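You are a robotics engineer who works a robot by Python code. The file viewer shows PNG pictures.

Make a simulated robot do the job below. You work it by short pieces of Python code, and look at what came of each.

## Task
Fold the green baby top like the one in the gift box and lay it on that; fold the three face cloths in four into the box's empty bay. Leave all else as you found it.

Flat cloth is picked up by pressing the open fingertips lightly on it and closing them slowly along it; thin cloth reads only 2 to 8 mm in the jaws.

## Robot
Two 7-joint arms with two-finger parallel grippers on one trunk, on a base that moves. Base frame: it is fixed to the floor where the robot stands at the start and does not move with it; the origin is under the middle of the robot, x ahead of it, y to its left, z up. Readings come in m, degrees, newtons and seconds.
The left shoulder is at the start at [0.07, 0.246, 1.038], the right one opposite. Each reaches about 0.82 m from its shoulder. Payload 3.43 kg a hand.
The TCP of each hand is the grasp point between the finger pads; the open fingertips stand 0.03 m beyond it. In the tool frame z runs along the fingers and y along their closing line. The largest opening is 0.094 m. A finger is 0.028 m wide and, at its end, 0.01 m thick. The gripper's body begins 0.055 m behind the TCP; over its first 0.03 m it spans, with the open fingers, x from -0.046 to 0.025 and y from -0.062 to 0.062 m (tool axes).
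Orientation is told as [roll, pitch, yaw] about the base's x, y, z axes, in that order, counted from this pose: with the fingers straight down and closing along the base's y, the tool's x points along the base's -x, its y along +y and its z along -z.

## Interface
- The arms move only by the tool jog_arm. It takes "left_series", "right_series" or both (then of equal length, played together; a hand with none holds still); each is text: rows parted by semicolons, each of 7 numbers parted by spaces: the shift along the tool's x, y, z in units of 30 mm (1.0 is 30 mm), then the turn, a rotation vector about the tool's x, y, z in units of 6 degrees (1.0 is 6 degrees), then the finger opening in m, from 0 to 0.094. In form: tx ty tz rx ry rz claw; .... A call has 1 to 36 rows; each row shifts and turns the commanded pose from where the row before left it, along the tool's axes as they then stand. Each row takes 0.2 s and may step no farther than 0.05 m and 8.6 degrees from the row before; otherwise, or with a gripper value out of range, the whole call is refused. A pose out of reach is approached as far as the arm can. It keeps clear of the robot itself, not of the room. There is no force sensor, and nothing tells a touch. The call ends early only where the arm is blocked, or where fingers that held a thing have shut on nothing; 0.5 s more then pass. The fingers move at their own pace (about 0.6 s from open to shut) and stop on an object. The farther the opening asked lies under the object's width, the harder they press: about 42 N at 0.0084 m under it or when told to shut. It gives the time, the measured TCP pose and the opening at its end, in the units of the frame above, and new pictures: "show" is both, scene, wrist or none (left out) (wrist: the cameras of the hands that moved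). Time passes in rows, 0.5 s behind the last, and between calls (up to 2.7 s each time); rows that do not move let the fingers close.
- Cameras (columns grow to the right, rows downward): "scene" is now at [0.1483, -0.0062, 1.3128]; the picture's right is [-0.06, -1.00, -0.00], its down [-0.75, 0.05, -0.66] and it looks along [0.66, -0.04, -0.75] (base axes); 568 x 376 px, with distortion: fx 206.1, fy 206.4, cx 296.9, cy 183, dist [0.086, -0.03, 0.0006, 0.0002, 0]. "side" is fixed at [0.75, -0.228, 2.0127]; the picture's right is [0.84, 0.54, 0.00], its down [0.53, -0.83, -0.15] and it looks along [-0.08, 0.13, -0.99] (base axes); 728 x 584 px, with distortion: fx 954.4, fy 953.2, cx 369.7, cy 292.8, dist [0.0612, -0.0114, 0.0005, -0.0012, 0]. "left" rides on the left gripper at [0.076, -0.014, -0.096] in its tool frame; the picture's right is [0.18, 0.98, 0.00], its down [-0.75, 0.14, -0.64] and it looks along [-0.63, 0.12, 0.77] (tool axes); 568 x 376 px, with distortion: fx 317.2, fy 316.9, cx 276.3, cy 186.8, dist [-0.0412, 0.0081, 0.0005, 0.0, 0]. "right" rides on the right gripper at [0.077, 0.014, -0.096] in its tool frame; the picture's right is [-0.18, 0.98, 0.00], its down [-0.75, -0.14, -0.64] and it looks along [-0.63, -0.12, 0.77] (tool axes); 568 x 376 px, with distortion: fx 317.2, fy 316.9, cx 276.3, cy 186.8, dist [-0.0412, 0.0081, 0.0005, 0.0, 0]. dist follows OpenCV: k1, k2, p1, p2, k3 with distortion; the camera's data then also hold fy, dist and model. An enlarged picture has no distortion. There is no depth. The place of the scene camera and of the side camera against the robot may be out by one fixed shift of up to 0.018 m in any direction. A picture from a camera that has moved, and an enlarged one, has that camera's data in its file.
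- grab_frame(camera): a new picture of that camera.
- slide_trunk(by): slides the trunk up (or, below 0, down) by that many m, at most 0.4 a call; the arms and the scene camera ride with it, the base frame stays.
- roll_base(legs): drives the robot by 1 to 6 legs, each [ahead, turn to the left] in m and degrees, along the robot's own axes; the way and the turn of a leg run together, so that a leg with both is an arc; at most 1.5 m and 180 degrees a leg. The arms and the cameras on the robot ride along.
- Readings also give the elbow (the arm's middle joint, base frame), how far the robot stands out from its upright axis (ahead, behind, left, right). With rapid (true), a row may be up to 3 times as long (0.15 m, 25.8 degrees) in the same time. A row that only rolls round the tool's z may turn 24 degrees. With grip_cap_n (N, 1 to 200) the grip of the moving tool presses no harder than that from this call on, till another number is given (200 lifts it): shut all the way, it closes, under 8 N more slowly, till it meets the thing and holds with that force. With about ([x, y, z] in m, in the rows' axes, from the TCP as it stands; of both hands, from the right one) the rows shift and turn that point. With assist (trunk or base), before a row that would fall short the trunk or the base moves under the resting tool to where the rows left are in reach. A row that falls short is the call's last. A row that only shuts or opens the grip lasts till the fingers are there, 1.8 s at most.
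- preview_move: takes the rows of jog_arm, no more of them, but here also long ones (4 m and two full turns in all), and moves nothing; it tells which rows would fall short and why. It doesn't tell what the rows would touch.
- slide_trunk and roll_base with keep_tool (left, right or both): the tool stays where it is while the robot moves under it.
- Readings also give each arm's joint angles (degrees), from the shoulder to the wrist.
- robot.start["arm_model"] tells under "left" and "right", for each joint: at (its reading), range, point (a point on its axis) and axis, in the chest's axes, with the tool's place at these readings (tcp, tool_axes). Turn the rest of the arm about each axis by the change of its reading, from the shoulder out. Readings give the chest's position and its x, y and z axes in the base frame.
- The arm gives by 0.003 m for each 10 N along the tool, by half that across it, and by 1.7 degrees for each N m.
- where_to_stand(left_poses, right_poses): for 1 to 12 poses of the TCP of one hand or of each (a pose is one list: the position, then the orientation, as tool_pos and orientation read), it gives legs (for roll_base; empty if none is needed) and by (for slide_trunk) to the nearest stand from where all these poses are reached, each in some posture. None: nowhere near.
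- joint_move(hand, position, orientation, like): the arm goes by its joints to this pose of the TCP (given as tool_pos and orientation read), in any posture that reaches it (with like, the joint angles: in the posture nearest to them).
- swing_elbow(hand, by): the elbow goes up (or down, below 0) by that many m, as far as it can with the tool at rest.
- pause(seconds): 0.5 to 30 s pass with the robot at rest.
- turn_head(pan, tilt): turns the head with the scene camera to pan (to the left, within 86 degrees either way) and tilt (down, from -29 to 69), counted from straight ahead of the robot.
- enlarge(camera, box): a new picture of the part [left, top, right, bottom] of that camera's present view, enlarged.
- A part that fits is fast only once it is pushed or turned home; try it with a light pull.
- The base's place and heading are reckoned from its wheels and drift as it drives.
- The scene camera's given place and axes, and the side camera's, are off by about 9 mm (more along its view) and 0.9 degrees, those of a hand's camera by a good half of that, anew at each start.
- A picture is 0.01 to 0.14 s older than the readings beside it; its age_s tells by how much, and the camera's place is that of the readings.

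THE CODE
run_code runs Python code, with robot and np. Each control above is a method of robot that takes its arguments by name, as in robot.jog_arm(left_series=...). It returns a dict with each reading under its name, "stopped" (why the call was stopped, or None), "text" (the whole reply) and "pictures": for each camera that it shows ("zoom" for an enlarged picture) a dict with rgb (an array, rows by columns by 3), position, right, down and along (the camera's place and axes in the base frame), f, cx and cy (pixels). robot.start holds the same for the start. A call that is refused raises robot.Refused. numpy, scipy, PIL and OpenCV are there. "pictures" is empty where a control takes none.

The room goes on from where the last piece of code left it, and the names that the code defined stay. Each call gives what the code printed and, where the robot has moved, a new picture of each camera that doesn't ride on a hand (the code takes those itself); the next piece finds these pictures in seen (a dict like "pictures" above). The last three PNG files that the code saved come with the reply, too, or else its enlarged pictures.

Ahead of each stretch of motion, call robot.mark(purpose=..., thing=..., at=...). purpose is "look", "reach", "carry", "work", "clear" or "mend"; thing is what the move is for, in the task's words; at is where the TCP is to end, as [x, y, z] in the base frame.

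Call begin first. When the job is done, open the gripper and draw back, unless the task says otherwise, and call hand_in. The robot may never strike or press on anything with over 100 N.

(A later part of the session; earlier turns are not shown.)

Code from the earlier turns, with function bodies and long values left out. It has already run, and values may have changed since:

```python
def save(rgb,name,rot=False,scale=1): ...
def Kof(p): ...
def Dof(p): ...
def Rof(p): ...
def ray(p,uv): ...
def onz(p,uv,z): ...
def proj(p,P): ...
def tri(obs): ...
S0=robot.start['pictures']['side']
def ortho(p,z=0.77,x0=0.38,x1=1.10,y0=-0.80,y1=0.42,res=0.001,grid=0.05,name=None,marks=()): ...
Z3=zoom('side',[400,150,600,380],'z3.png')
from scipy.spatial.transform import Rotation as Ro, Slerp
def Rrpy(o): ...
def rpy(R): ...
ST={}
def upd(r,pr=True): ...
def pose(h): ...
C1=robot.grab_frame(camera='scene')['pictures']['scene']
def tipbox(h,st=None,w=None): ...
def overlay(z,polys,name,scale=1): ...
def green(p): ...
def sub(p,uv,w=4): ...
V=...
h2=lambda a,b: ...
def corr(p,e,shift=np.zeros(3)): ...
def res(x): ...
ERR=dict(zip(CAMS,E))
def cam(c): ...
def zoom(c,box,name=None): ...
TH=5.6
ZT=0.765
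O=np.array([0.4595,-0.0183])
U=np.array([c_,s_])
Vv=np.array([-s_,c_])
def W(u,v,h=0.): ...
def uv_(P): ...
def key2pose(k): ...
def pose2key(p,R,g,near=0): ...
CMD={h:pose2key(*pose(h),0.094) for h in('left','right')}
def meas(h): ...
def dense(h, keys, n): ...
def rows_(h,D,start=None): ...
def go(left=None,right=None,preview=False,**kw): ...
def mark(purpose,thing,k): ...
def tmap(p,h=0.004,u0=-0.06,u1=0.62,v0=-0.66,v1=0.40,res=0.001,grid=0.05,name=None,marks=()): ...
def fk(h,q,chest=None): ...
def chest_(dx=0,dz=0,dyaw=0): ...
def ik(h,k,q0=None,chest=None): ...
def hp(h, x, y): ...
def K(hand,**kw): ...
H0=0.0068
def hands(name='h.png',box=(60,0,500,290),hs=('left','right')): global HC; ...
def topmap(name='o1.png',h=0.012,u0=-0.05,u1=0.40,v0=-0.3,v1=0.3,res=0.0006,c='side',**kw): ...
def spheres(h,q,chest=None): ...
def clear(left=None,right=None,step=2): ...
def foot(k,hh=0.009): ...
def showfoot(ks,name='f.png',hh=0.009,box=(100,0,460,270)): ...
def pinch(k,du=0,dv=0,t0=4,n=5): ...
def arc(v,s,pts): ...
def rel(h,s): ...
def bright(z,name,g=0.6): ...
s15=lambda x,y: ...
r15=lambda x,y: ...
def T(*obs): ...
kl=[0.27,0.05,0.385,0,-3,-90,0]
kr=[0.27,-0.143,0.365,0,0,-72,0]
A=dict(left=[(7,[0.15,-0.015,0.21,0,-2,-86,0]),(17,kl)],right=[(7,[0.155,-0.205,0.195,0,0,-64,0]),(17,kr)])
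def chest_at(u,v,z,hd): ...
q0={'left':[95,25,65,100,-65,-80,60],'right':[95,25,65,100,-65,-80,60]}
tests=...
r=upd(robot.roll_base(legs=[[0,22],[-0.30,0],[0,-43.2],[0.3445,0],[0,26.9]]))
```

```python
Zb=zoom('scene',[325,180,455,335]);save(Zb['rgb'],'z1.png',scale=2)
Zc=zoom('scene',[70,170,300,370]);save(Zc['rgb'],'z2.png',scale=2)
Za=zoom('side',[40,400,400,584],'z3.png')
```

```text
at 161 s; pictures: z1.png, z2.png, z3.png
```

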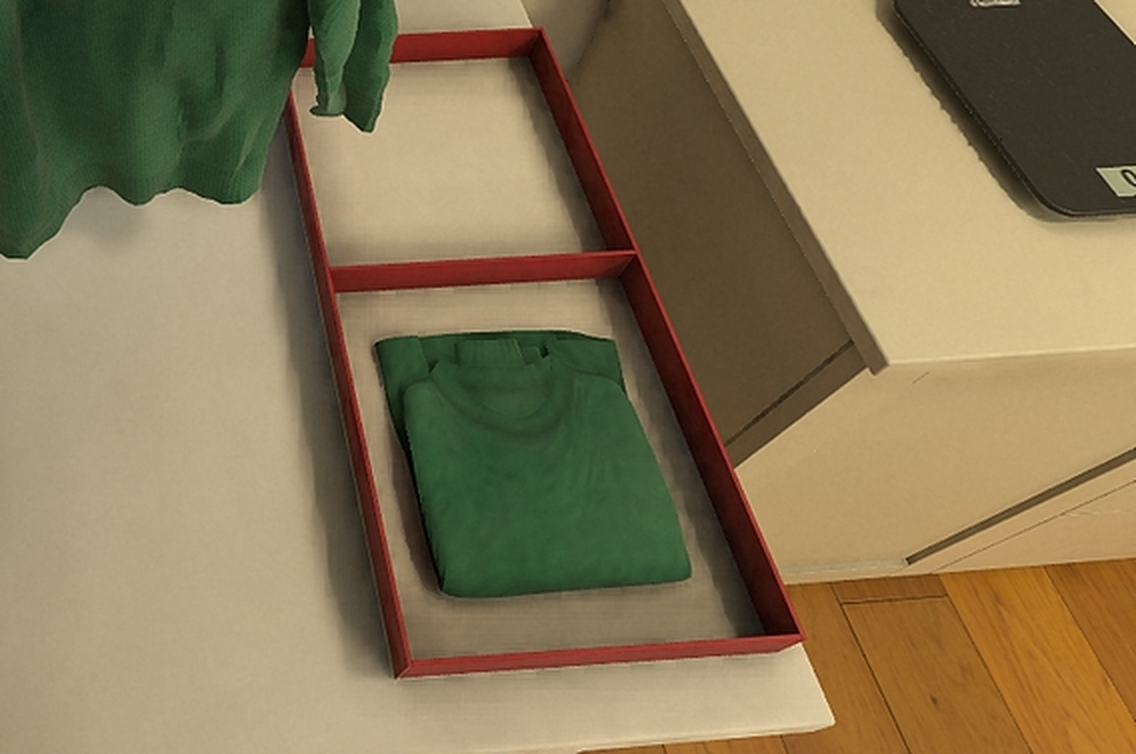

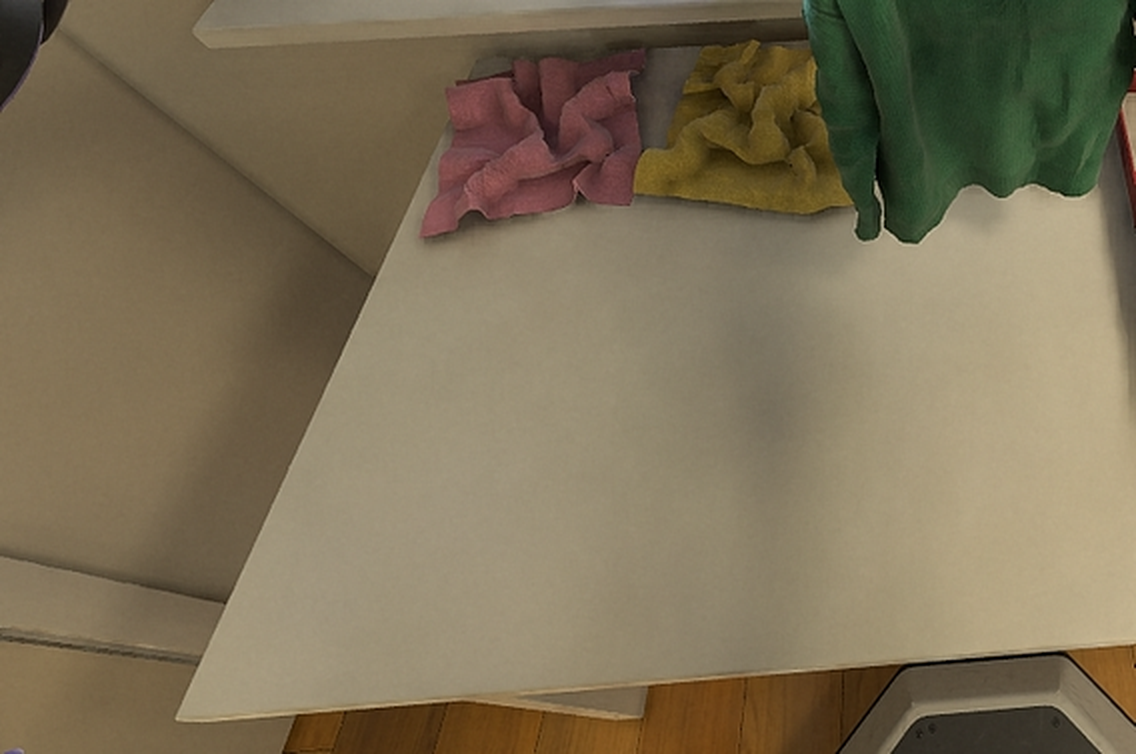

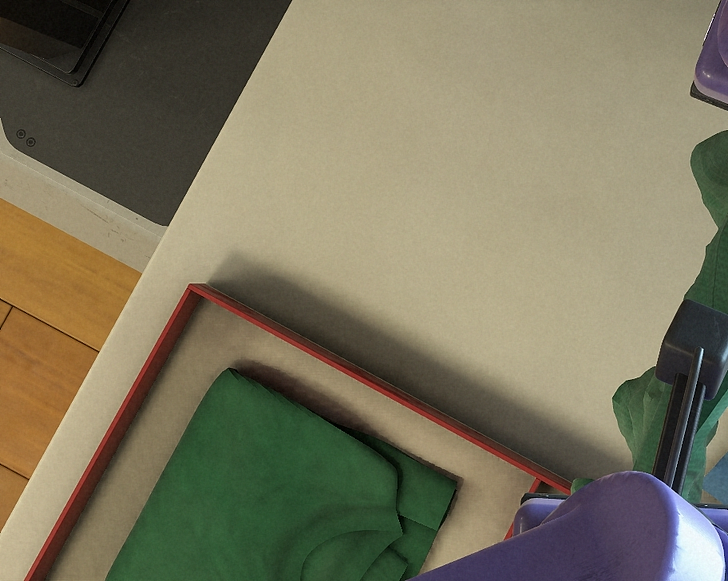

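```python
def oz(p,uv,h): return np.round(uv_(onz(p,uv,ZT+h))[:2],4)
Zm0=corr(V['Zm'][1],ERR['scene'])
print('box corner (old scene+side)',T((Za,(189,283)),(Zm0,(191,325))))
print('box corner (new scene+side)',T((Za,(189,283)),(Zb,h2(408,661))))
for hh in(0.05,): print(oz(Za,(189,283),hh),oz(Zb,h2(408,661),hh),oz(Zm0,(191,325),hh))
print('box foot',oz(Za,(207,283),0.005),oz(Zb,h2(396,679),0.005),oz(Zm0,(155,351),0.005))
print('box NR top',oz(Zb,h2(805,637),0.05),oz(Zm0,(530,268),0.05))
print('table NR',oz(Zb,h2(835,719),0.005),oz(Zm0,(553,346),0.005))
print('model hem L',oz(Za,(458,477),0.018),oz(Zb,h2(374,341),0.018))
print('pinkR',oz(S0c:=corr(Z3,ERR['side']),(508,186),0.008),oz(Zc,h2(631,205),0.008))
print('pinkL',oz(corr(S0,ERR['side']),(602,88),0.012),oz(Zc,h2(421,237),0.012))
print('table NL',oz(Zc,h2(176,717),0.005),oz(corr(C1,ERR['scene']),(124.5,353.5),0.005))
print('table edge',[oz(Za,uv,0.005) for uv in[(290,2),(2,535)]],[oz(Zc,h2(*uv),0.005) for uv in[(500,694),(1100,643)]])
tmap(Zb,h=0.03,u0=-0.03,u1=0.55,v0=-0.68,v1=-0.3,res=0.0007,name='o2.png');
```

```text
box corner (old scene+side) (array([ 0.0139, -0.3657,  0.0451]), [0.0018, 0.0018])
box corner (new scene+side) (array([ 0.0139, -0.3679,  0.0567]), [0.0027, 0.0027])
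[ 0.0135 -0.3661] [ 0.0143 -0.3721] [ 0.014  -0.3605]
box foot [ 0.0141 -0.3665] [ 0.0129 -0.3738] [ 0.0149 -0.3646]
box NR top [ 0.0122 -0.5922] [ 0.012 -0.578]
table NR [-0.021  -0.6148] [-0.0216 -0.6026]
model hem L [ 0.2095 -0.3975] [ 0.2093 -0.403 ]
pinkR [0.3594 0.1264] [0.3525 0.1204]
pinkL [0.3321 0.3177] [0.3275 0.3131]
table NL [-0.0289  0.3394] [-0.0245  0.3471]
table edge [array([-0.0246, -0.1876]), array([-0.0237, -0.5575])] [array([-0.0295,  0.1233]), array([-0.026 , -0.2906])]
at 161 s; pictures: o2.png
```

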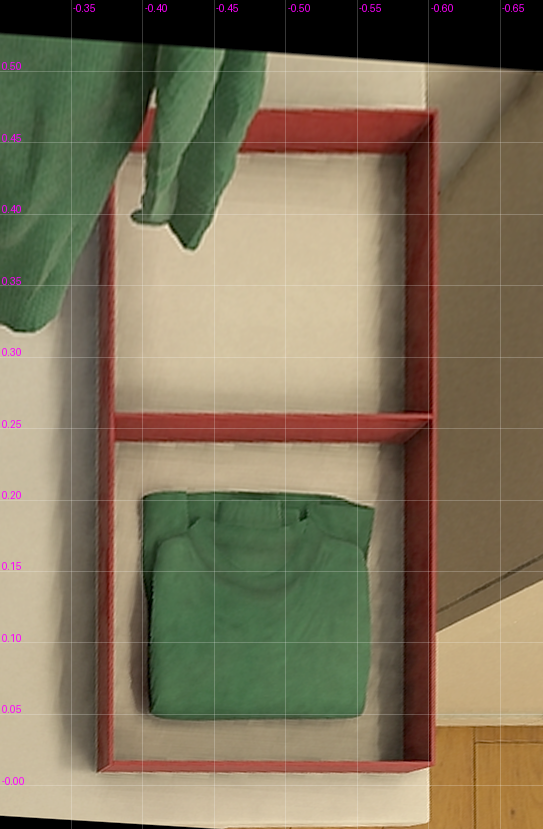

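```python
DR=np.eye(3);DT=np.zeros(3)
def drift(du,dv,dth,about):
    global O,U,Vv,TH,DR,DT
    Rz=Ro.from_euler('z',dth,degrees=True).as_matrix();c=W(*about);c[2]=0
    t=c-Rz@c+np.r_[du*U+dv*Vv,0]
    P={h:key2pose(CMD[h]) for h in CMD}
    O=(Rz@np.r_[O,0]+t)[:2];U=(Rz@np.r_[U,0])[:2];Vv=(Rz@np.r_[Vv,0])[:2];TH+=dth
    DR=Rz@DR;DT=Rz@DT+t
    for h in CMD: CMD[h]=pose2key(*P[h],CMD[h][6],CMD[h][5])
def fix(p,c):
    q=corr(p,ERR[c])
    if c=='side':
        q['position']=DR@q['position']+DT
        for n in('right','down','along'): q[n]=DR@q[n]
    return q
def cam(c): return fix(robot.grab_frame(camera=c)['pictures'][c],c)
def zoom(c,box,name=None):
    z=fix(robot.enlarge(camera=c,box=[int(b) for b in box])['pictures']['zoom'],c)
    if name: save(z['rgb'],name)
    return z
drift(0,-0.0075,0.35,(0.01,-0.4))
vB,vA=-0.066,-0.262
A=dict(left=[(7,[0.345,-0.085,0.345,0,-3,-90,0]),(11,[0.325,vB,0.285,0,-3,-90,0]),(18,[0.19,vB,0.15,4,-3,-90,0]),(25,[0.07,vB,0.05,14,-3,-90,0]),(29,[0.03,vB,0.024,20,-3,-90,0])],
 right=[(7,[0.345,-0.28,0.325,0,0,-68,0]),(11,[0.327,vA,0.266,0,0,-68,0]),(18,[0.2,vA,0.138,3,0,-62,0]),(25,[0.088,vA,0.046,10,0,-54,0]),(29,[0.05,vA,0.022,14,0,-50,0])])
clear(**A,step=3);r=go(**A,preview=True)
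for h in A:
    q=None
    for t,k in A[h]: q,e=ik(h,k,q);print(h,np.round(q),round(e,1))
```

```text
clearance [0.034, 0.037, 0.037, 0.037, 0.039, 0.043, 0.049, 0.056, 0.064, 0.068]
left max step [0.031 1.899]
right max step [0.029 1.789]
every row is in reach
left [ 103.   27.   89.   75.  -38. -117.   -2.] 0.0
left [  98.   35.   88.   85.  -46. -110.   -4.] 0.0
left [ 84.  50.  82. 121. -76. -92.  10.] 0.0
left [  66.   54.   69.  139. -120.  -88.   32.] 0.0
left [  57.   53.   63.  140. -139.  -93.   43.] 0.0
right [120.  15.  59.  71. -25. -97. 142.] 0.0
right [117.  15.  57.  77. -32. -87. 144.] 0.0
right [113.  22.  51. 110. -64. -63. 158.] 0.0
right [  49.   41.   90.  127. -109.  -97.  171.] 0.0
right [  44.   44.   85.  131. -123.  -91.  169.] 0.0
at 163 s; pictures: scene, side
```

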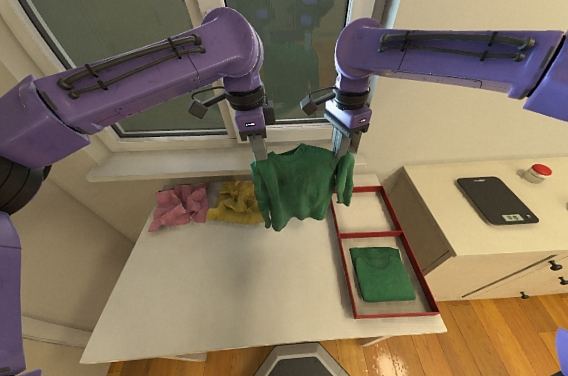

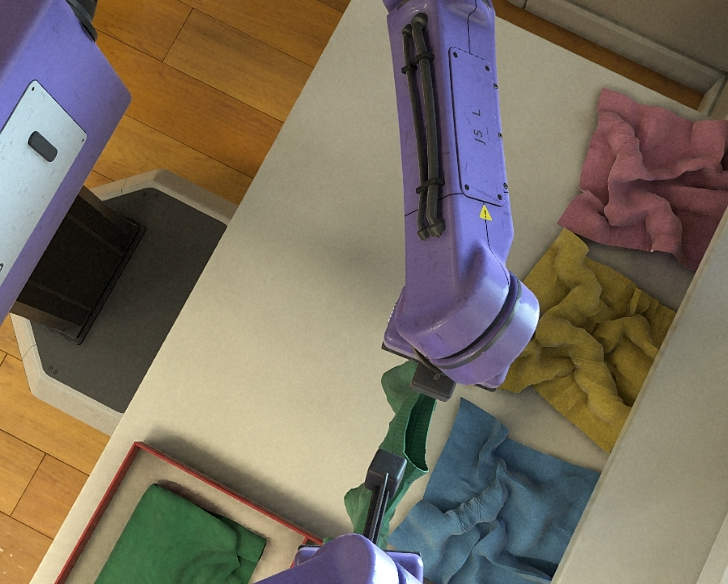

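```python
A['right'][-2][1][5]=-50;A['right'][-1][1][5]=-45
mark('mend','green baby top',A['left'][-1][1])
r=go(**A)
topmap(u0=-0.06,u1=0.42,v0=-0.4,v1=0.15,res=0.0006);bright(zoom('scene',[200,200,360,360]),'z.png',0.7)
```

```text
t 169.3 stopped None
  left at [  0.0302  -0.0651   0.0243  19.8     -3.2    -90.05     0.003 ] err [ 0.0002  0.0009  0.0003 -0.2    -0.2    -0.05  ] q [59.0, 52.6, 61.1, 140.5, -138.4, -92.1, 43.8] el [0.43, 0.234, 1.103]
  right at [  0.0498  -0.261    0.0224  14.1     -0.2    -45.15     0.0022] err [-0.0002  0.001   0.0004  0.1    -0.2    -0.15  ] q [66.1, 40.8, 65.1, 131.3, -122.1, -79.3, 172.3] el [0.568, -0.632, 1.109]
at 170 s; pictures: scene, side, o1.png, z.png
```

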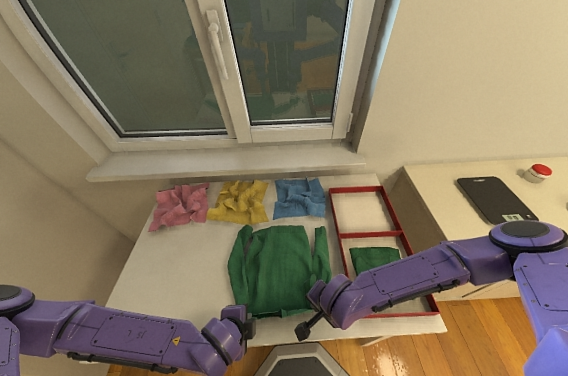

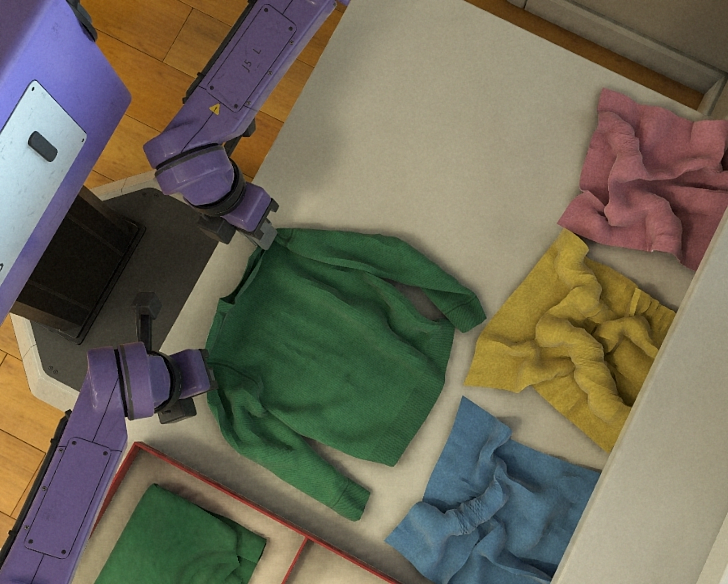

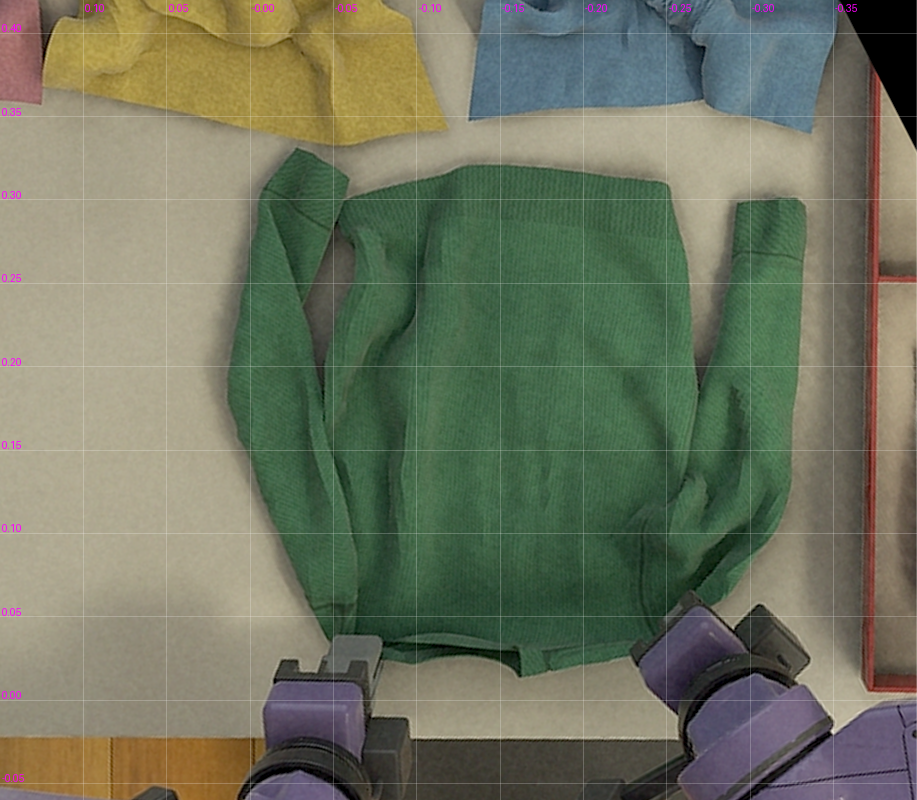

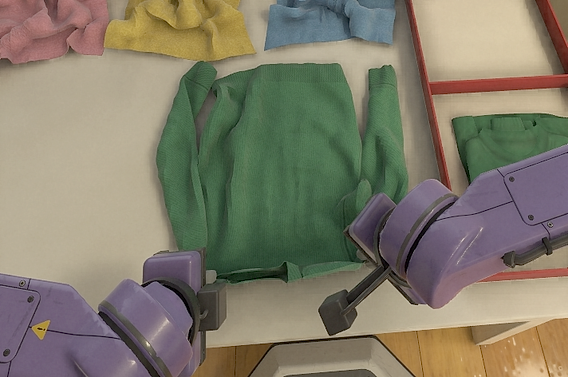

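```python
mark('clear','green baby top',K('left',u=0.02,h=0.07))
r=go(left=[(2,K('left',du=-0.006,dh=-0.003)),(3,K('left',g=0.018,du=-0.007,dh=-0.002)),(4,K('left',g=0.022,du=-0.012,dh=0.002)),(8,K('left',g=0.025,u=0.02,v=-0.04,h=0.065,r=8,y=-80))],
 right=[(2,K('right',du=-0.006,dh=-0.002)),(3,K('right',g=0.018,du=-0.007,dh=-0.001)),(4,K('right',g=0.022,du=-0.011,dh=0.003)),(8,K('right',g=0.025,u=0.045,v=-0.285,h=0.065,r=5,y=-32))])
topmap(u0=-0.06,u1=0.42,v0=-0.4,v1=0.15,res=0.0006);bright(zoom('scene',[200,200,360,360]),'z.png',0.7);Za=zoom('side',[260,200,500,392]);bright(Za,'z2.png')
```

```text
t 172.1 stopped None
  left at [  0.0193  -0.0578   0.04    16.4     -2.9    -86.85     0.0222] err [-0.0007 -0.0178 -0.025   8.4     0.1    -6.85  ] q [60.3, 54.9, 62.6, 143.8, -131.7, -94.4, 45.5] el [0.425, 0.241, 1.112]
  right at [  0.0412  -0.2723   0.0477  10.       0.1    -38.85     0.0246] err [-0.0038  0.0127 -0.0173  5.      0.1    -6.85  ] q [68.0, 43.4, 68.4, 134.8, -111.8, -83.7, 164.0] el [0.566, -0.642, 1.121]
time: 172.1
left_tool_pos: [0.4744, -0.0815, 0.8337]
left_orientation: [16.4, -2.9, -80.9]
left_gripper_width: 0.0222
left_joint angles: [60.3, 54.9, 62.6, 143.8, -131.7, -94.4, 45.5]
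left_elbow: [0.425, 0.241, 1.112]
left hand out of reach, approached as far as the arm can: row 6 (row 6: joint 4 at its end (1 is at the shoulder); short by 0.009 m and 2.0 degrees)
right_tool_pos: [0.5242, -0.297, 0.8422]
right_orientation: [10.0, 0.1, -32.9]
right_gripper_width: 0.0246
right_joint angles: [68.0, 43.4, 68.4, 134.8, -111.8, -83.7, 164.0]
right_elbow: [0.566, -0.642, 1.121]
left joints allow a turn about the tool's z of: [280.0, -140.0]
right joints allow a turn about the tool's z of: [10.0, -360.0]
trunk travel left (down, up): [-0.797, 0.043]
robot x, y, heading: [0.2435, -0.2496, 6.0]
stands out: [0.35, 0.27, 0.54, 0.5]
chest position: [0.2465, -0.2474, 1.217]
chest axes: [[0.995, 0.1003, -0.0001], [-0.1003, 0.995, 0.0], [0.0001, 0.0, 1.0]]
head pan, tilt: [-3.5, 48.9]
at 172 s; pictures: scene, side, o1.png, z.png, z2.png
```

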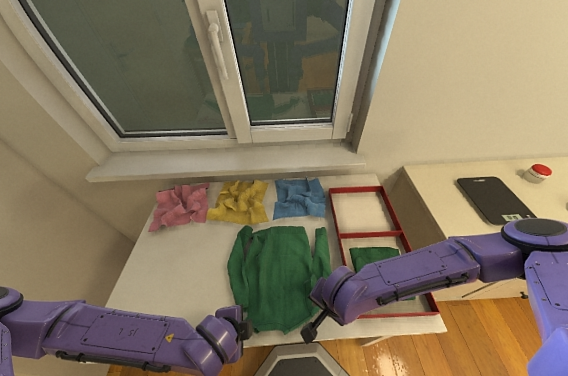

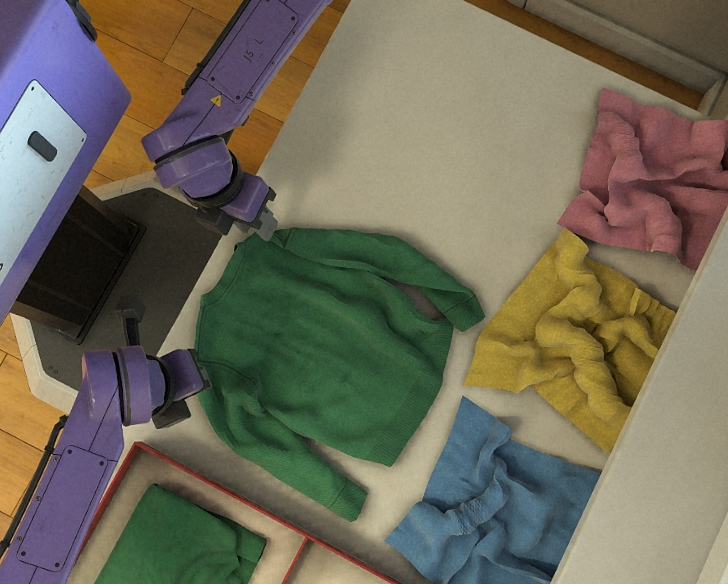

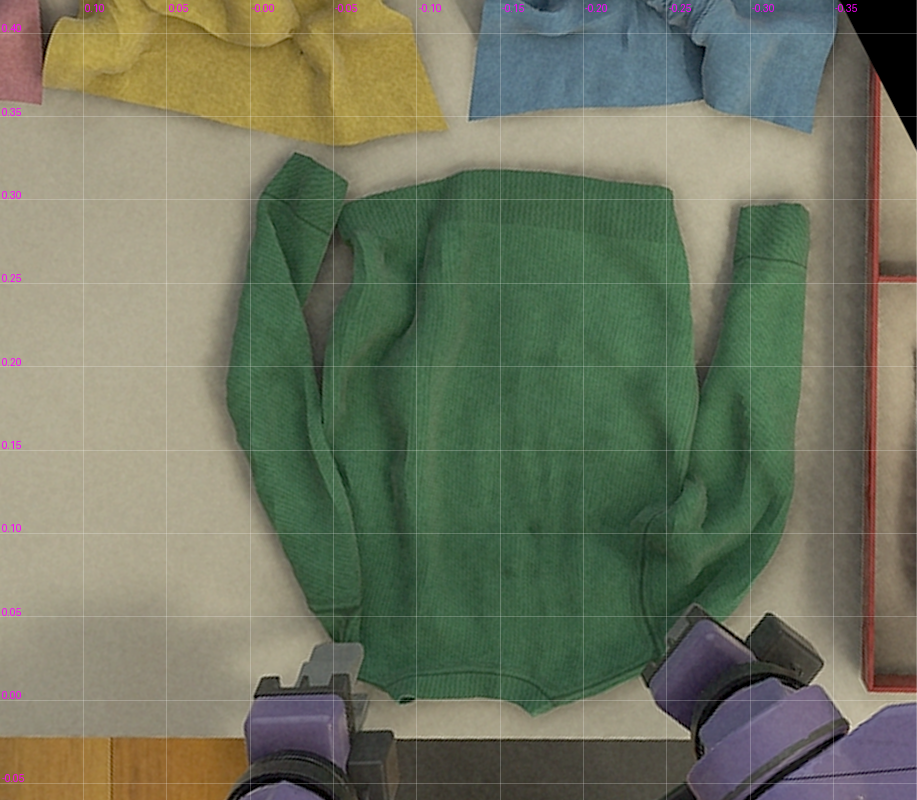

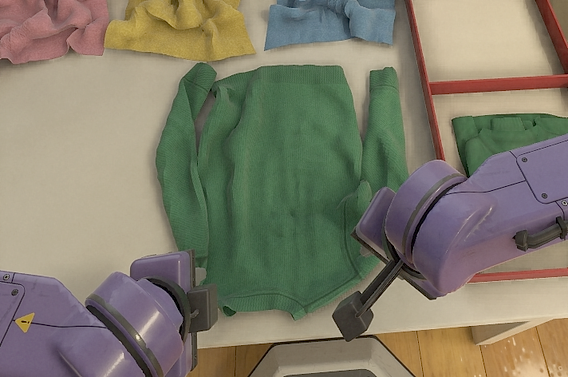

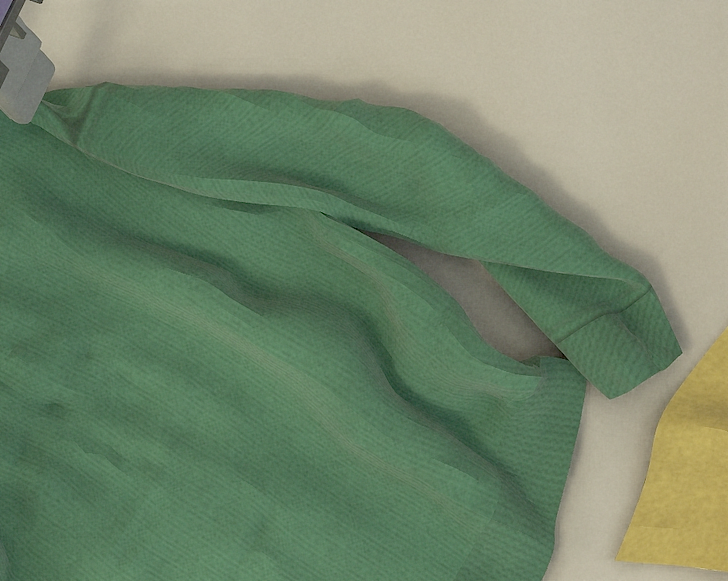

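```python
for h in CMD: g=CMD[h][6];CMD[h]=meas(h);CMD[h][6]=0.025
kl=[0.295,-0.03,0.075,0,0,0,0.034];kr=[0.055,-0.075,0.08,0,0,0,0.034]
A=dict(left=[(4,[0.06,-0.04,0.075,6,0,-68,0.028]),(12,[0.26,-0.02,0.085,0,0,-14,0.034]),(15,kl)],right=[(4,[0.045,-0.265,0.08,4,0,-25,0.028]),(12,[0.05,-0.13,0.085,0,0,-2,0.034]),(15,kr)])
clear(**A);r=go(**A,preview=True)
def hb(h,name,box=(40,0,520,290),sc=1.5):
    z=zoom(h,box);save((255*(z['rgb']/255.)**0.65).astype(np.uint8),name,rot=True,scale=sc);return z
if 'every row' in r['text']:
    mark('mend','green baby top',kl)
    r=go(**A);Zl=hb('left','z1.png');Zr=hb('right','z2.png');Za=topmap(u0=-0.06,u1=0.42,v0=-0.4,v1=0.15,res=0.0006)
```

```text
clearance [0.106, 0.102, 0.102, 0.088, 0.11, 0.106, 0.078, 0.074]
left max step [0.031 7.438]
right max step [0.022 4.605]
every row is in reach
t 175.7 stopped None
  left at [ 0.2952 -0.0301  0.0745  0.      0.2    -0.05    0.0352] err [ 0.0002 -0.0001 -0.0005  0.      0.2    -0.05  ] q [75.1, 38.6, 84.5, 88.0, -74.9, -89.5, 78.0] el [0.51, 0.185, 1.152]
  right at [ 0.0555 -0.0741  0.0785 -0.1     0.1    -0.25    0.0335] err [ 0.0005  0.0009 -0.0015 -0.1     0.1    -0.25  ] q [73.0, -3.5, 76.8, 97.4, -79.1, -96.8, 133.8] el [0.608, -0.412, 1.127]
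at 176 s; pictures: scene, side, z1.png, z2.png, o1.png
```

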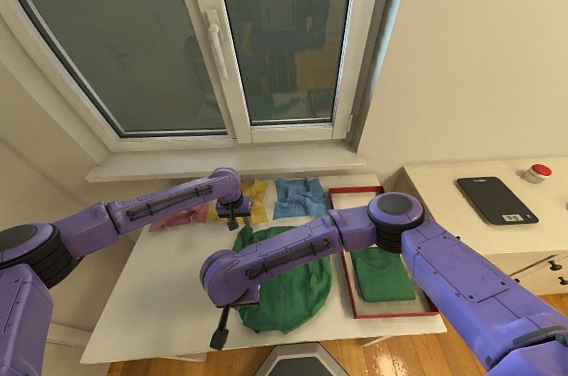

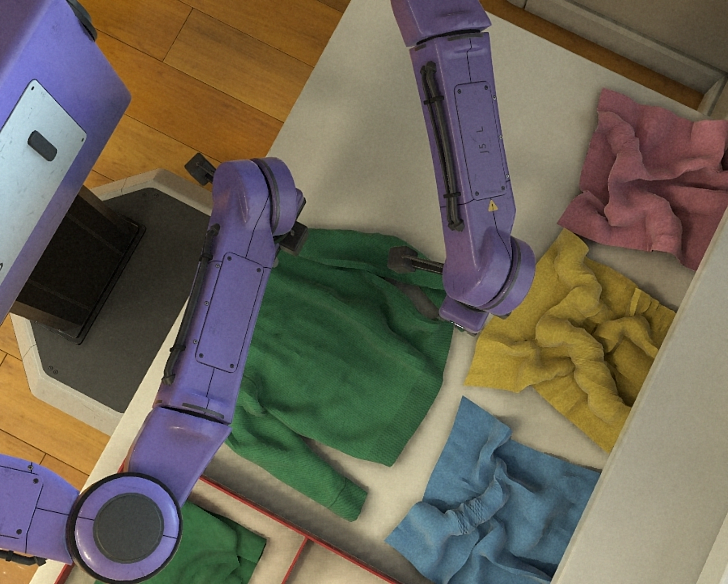

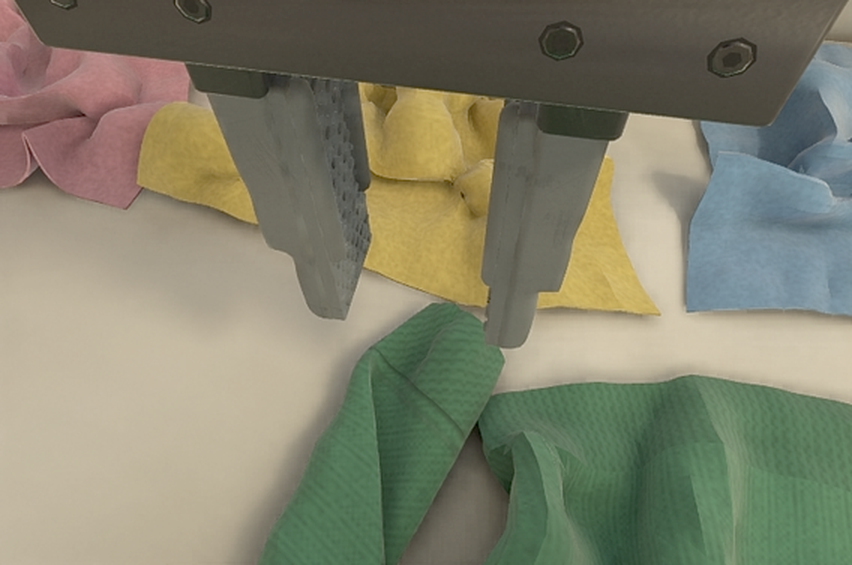

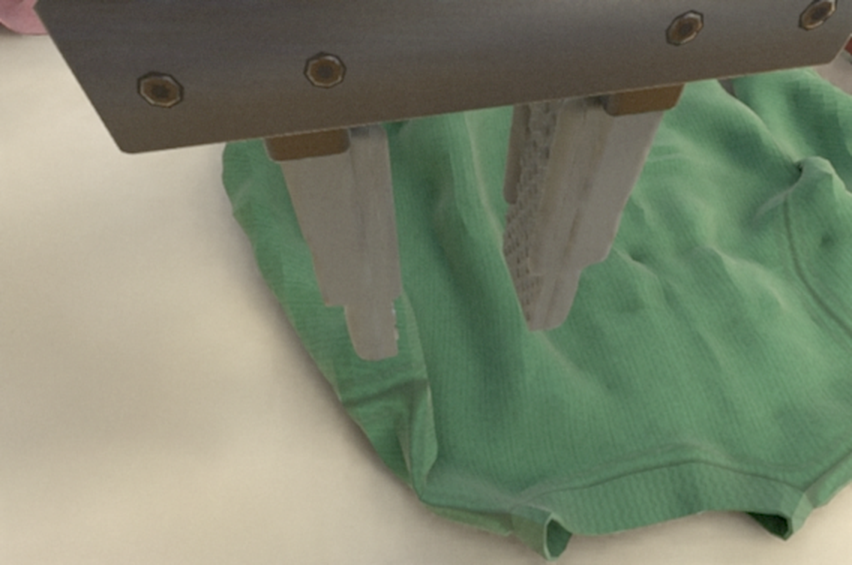

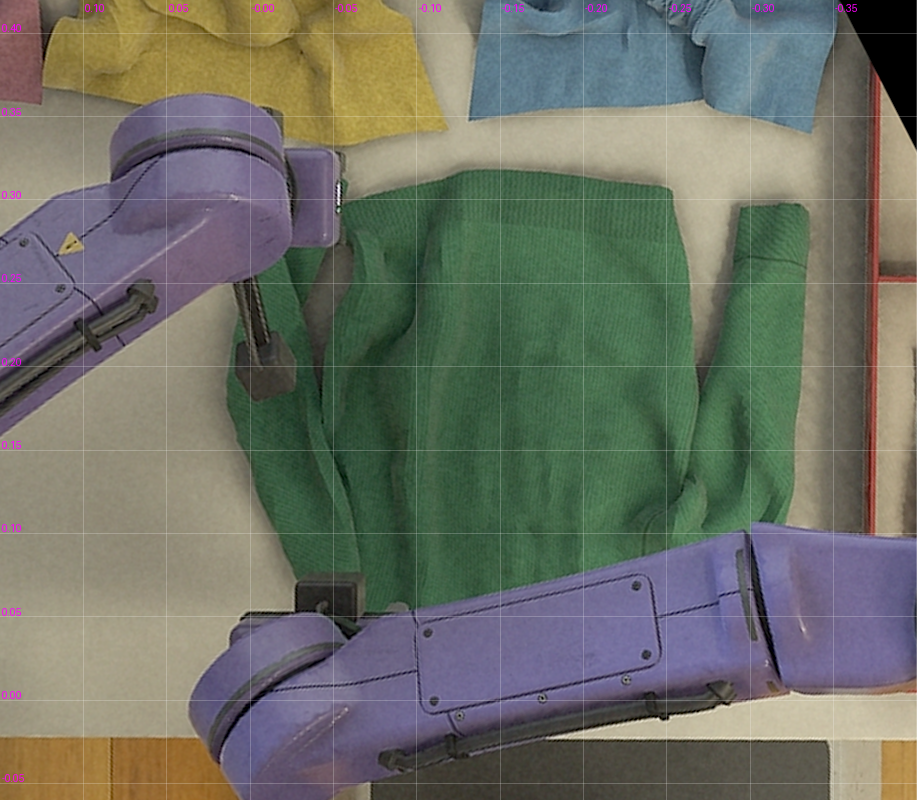

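```python
kr=[0.11,-0.15,H0-0.0012,0,0,0,0.06];kl=[0.303,-0.033,H0-0.002,0,0,-25,0.034]
showfoot({'left':np.array(kl)},hh=0.01,box=(40,0,520,290))
A=dict(right=[(4,[0.10,-0.14,0.045,0,0,0,0.06]),(7,kr)],left=[(4,[0.303,-0.033,0.035,0,0,-22,0.034])]+pinch(kl,t0=7,n=5))
clear(**A,step=4);r=go(**A,preview=True)
if 'every row' in r['text']:
    mark('mend','green baby top',kl)
    r=go(**A)
    if ST['left_gripper_width']>0.001:
        k=[0.218,0.178,0.06,0,0,50,0]
        mark('mend','green baby top',k)
        r=go(left=[(3,[0.298,-0.02,0.05,0,0,-15,0]),(9,[0.26,0.10,0.085,0,0,22,0]),(14,k)])
    Za=topmap(u0=-0.06,u1=0.42,v0=-0.36,v1=0.25,res=0.0006);bright(zoom('scene',[150,200,350,360]),'z.png',0.7)
```

```text
clearance [0.107, 0.106, 0.106, 0.106]
left max step [0.012 6.899]
right max step [0.026 0.   ]
every row is in reach
t 179.9 stopped None
  left at [  0.3027  -0.034    0.0069  -0.4     -0.2    -25.35     0.0036] err [-0.0003 -0.001   0.0021 -0.4    -0.2    -0.35  ] q [67.4, 33.2, 85.2, 77.7, -81.8, -82.2, 46.4] el [0.514, 0.162, 1.115]
  right at [ 0.1098 -0.1492  0.0075  0.1    -0.1    -0.15    0.0597] err [-0.0002  0.0008  0.0019  0.1    -0.1    -0.15  ] q [66.9, 10.2, 74.2, 96.4, -90.0, -88.2, 118.9] el [0.605, -0.482, 1.096]
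t 183.1 stopped None
  left at [ 0.2181  0.1783  0.0592 -0.1     0.2    49.75    0.0036] err [ 0.0001  0.0003 -0.0008 -0.1     0.2    -0.25  ] q [72.8, 73.3, 81.9, 102.5, -78.0, -79.3, 104.2] el [0.369, 0.283, 1.179]
at 183 s; pictures: scene, side, f.png, o1.png, z.png
```

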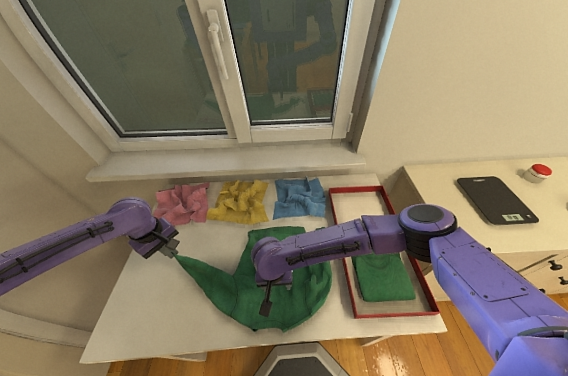

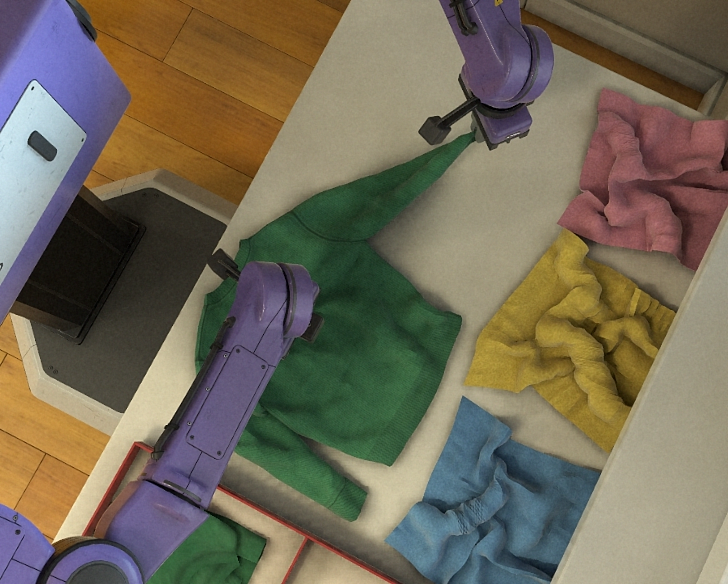

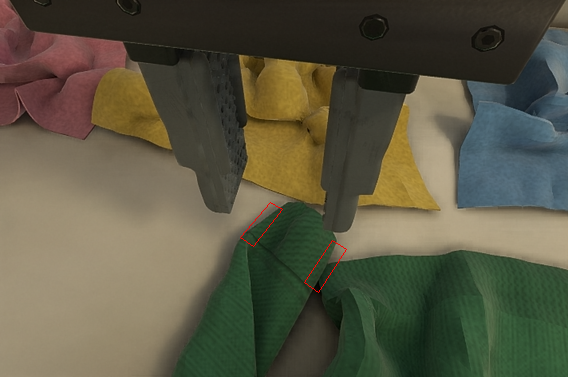

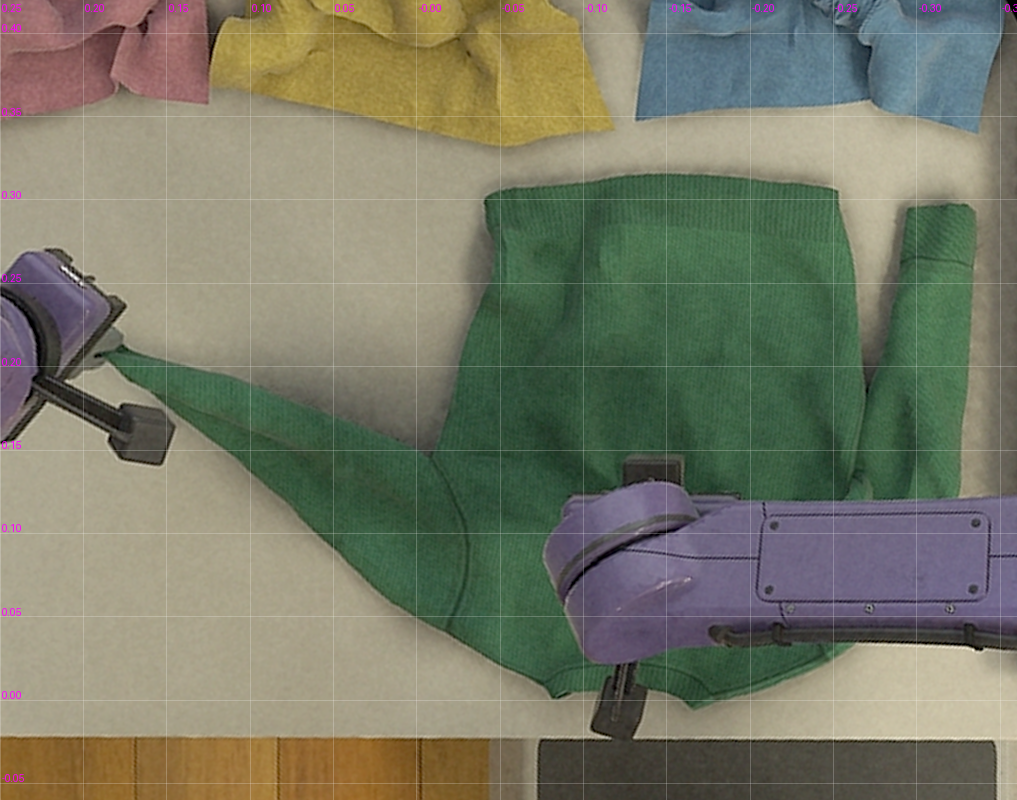

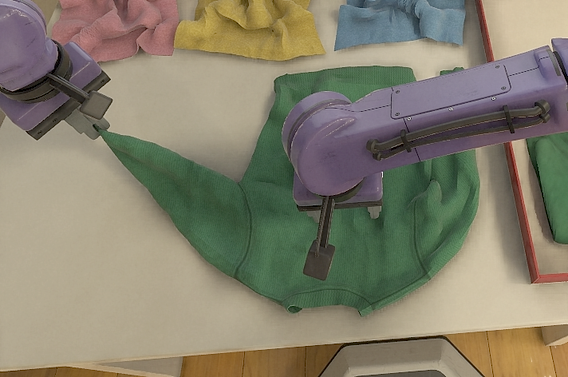

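```python
k=[0.228,0.192,0.016,0,0,50,0]
mark('mend','green baby top',k)
r=go(left=[(5,k),(7,[0.229,0.193,0.016,0,0,50,0.025]),(10,[0.24,0.17,0.06,0,0,35,0.03]),(18,[0.298,-0.02,0.06,0,0,-25,0.03]),(21,[0.298,-0.05,0.05,0,0,-40,0.03])])
Zl=hb('left','z1.png');Za=topmap(u0=-0.06,u1=0.42,v0=-0.36,v1=0.25,res=0.0006)
```

```text
t 188.3 stopped None
  left at [  0.2981  -0.0497   0.049    0.1      0.2    -40.25     0.0286] err [ 0.0001  0.0003 -0.001   0.1     0.2    -0.25  ] q [71.7, 34.1, 85.5, 83.6, -78.0, -88.2, 37.9] el [0.519, 0.166, 1.133]
at 188 s; pictures: scene, side, z1.png, o1.png
```

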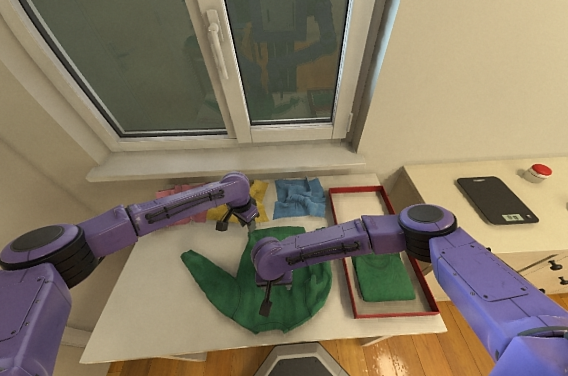

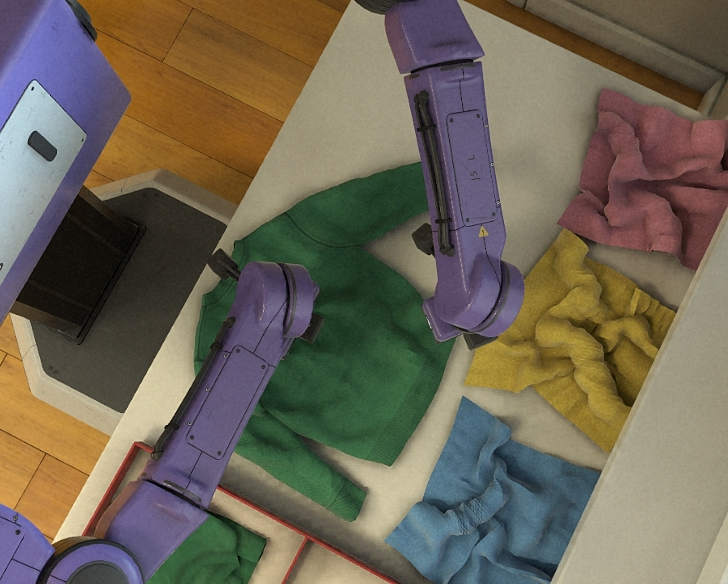

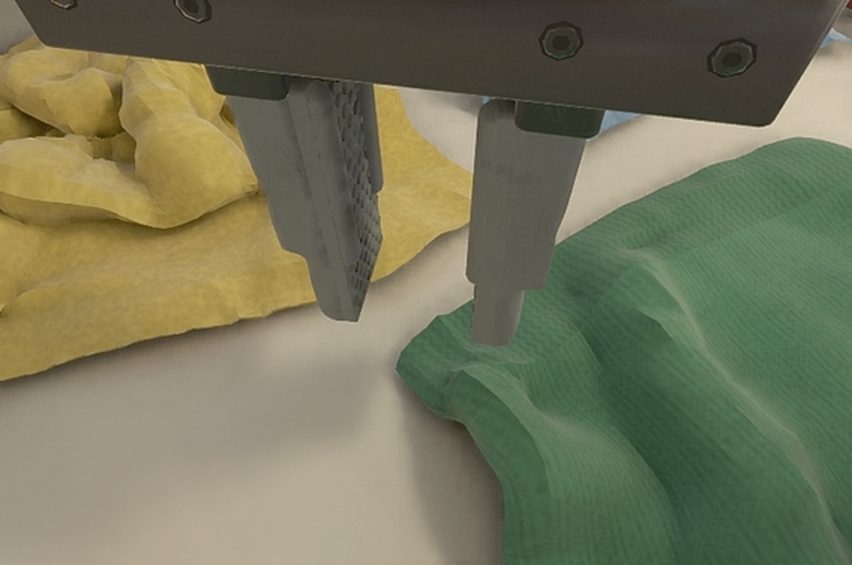

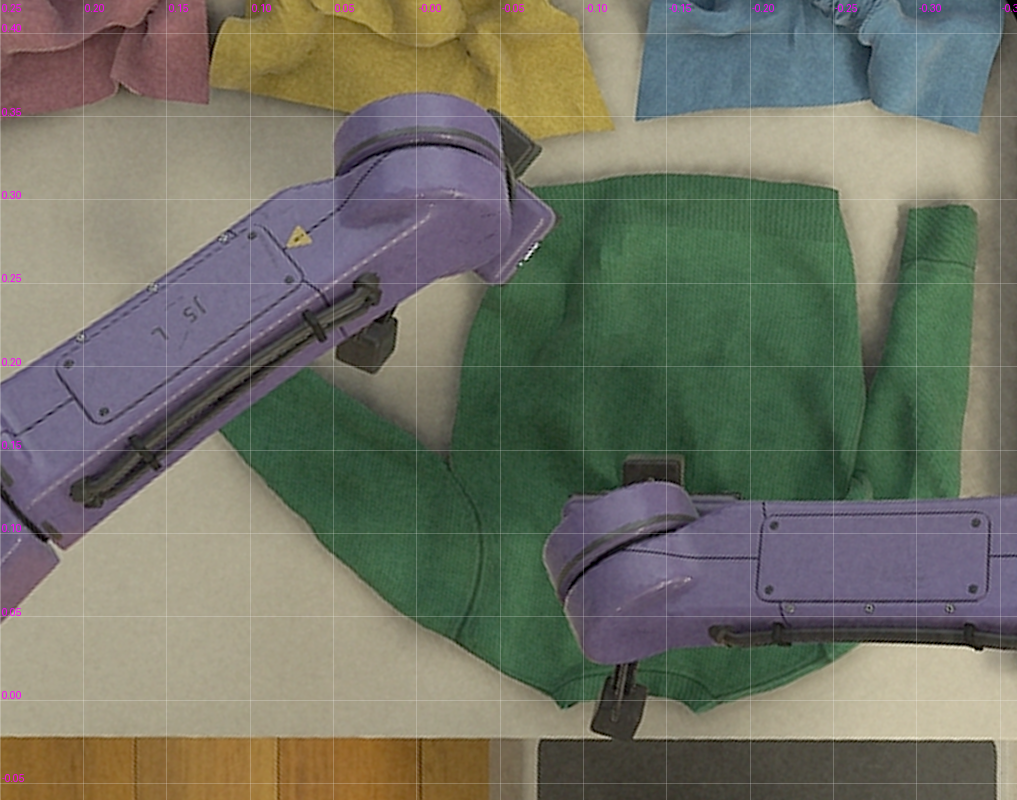

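```python
kl=[0.287,-0.051,H0-0.002,0,0,0,0.036];kr=[0.288,-0.251,H0-0.002,0,0,0,0.03]
A=dict(right=[(3,[0.115,-0.155,0.045,0,0,0,0.05]),(10,[0.28,-0.247,0.04,0,0,0,0.03])]+pinch(kr,dv=0.012,t0=13,n=5),left=[(10,[0.288,-0.051,0.04,0,0,0,0.036])]+pinch(kl,dv=-0.012,t0=13,n=5))
clear(**A,step=4);r=go(**A,preview=True)
if 'every row' in r['text']:
    mark('mend','green baby top',kl)
    r=go(**A)
    hands('h0.png',box=(100,0,460,270))
    if ST['left_gripper_width']>0.001 and ST['right_gripper_width']>0.001:
        r=go(left=[(7,[0.285,-0.035,0.07,-15,0,0,0])],right=[(7,[0.286,-0.236,0.06,10,0,0,0])])
    hands(box=(40,0,520,290));Za=topmap(u0=-0.06,u1=0.42,v0=-0.36,v1=0.25,res=0.0006)
```

```text
clearance [0.084, 0.055, 0.069, 0.066, 0.049, 0.046]
left max step [0.016 5.517]
right max step [0.038 0.   ]
every row is in reach
t 193.3 stopped None
  left at [ 0.2868 -0.0628  0.0066 -0.     -0.1    -0.05    0.003 ] err [-0.0002  0.0002  0.0018 -0.     -0.1    -0.05  ] q [69.1, 31.0, 82.0, 80.5, -82.2, -81.7, 77.2] el [0.522, 0.152, 1.118]
  right at [ 0.2884 -0.2397  0.0079 -0.2    -0.1    -0.05    0.0023] err [ 0.0004 -0.0007  0.0031 -0.2    -0.1    -0.05  ] q [68.1, 15.1, 83.3, 69.9, -81.8, -85.2, 83.4] el [0.609, -0.505, 1.106]
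t 195.1 stopped None
  left at [  0.285   -0.0355   0.069  -15.       0.1     -0.05     0.003 ] err [-0.     -0.0005 -0.001   0.      0.1    -0.05  ] q [69.4, 46.5, 89.7, 91.3, -72.1, -76.3, 64.5] el [0.478, 0.214, 1.139]
  right at [ 0.2862 -0.2352  0.0595 10.      0.      0.05    0.0023] err [ 0.0002  0.0008 -0.0005  0.      0.      0.05  ] q [69.8, 24.2, 88.4, 81.4, -78.1, -82.0, 81.0] el [0.608, -0.551, 1.121]
at 195 s; pictures: scene, side, h0.png, h.png, o1.png
```

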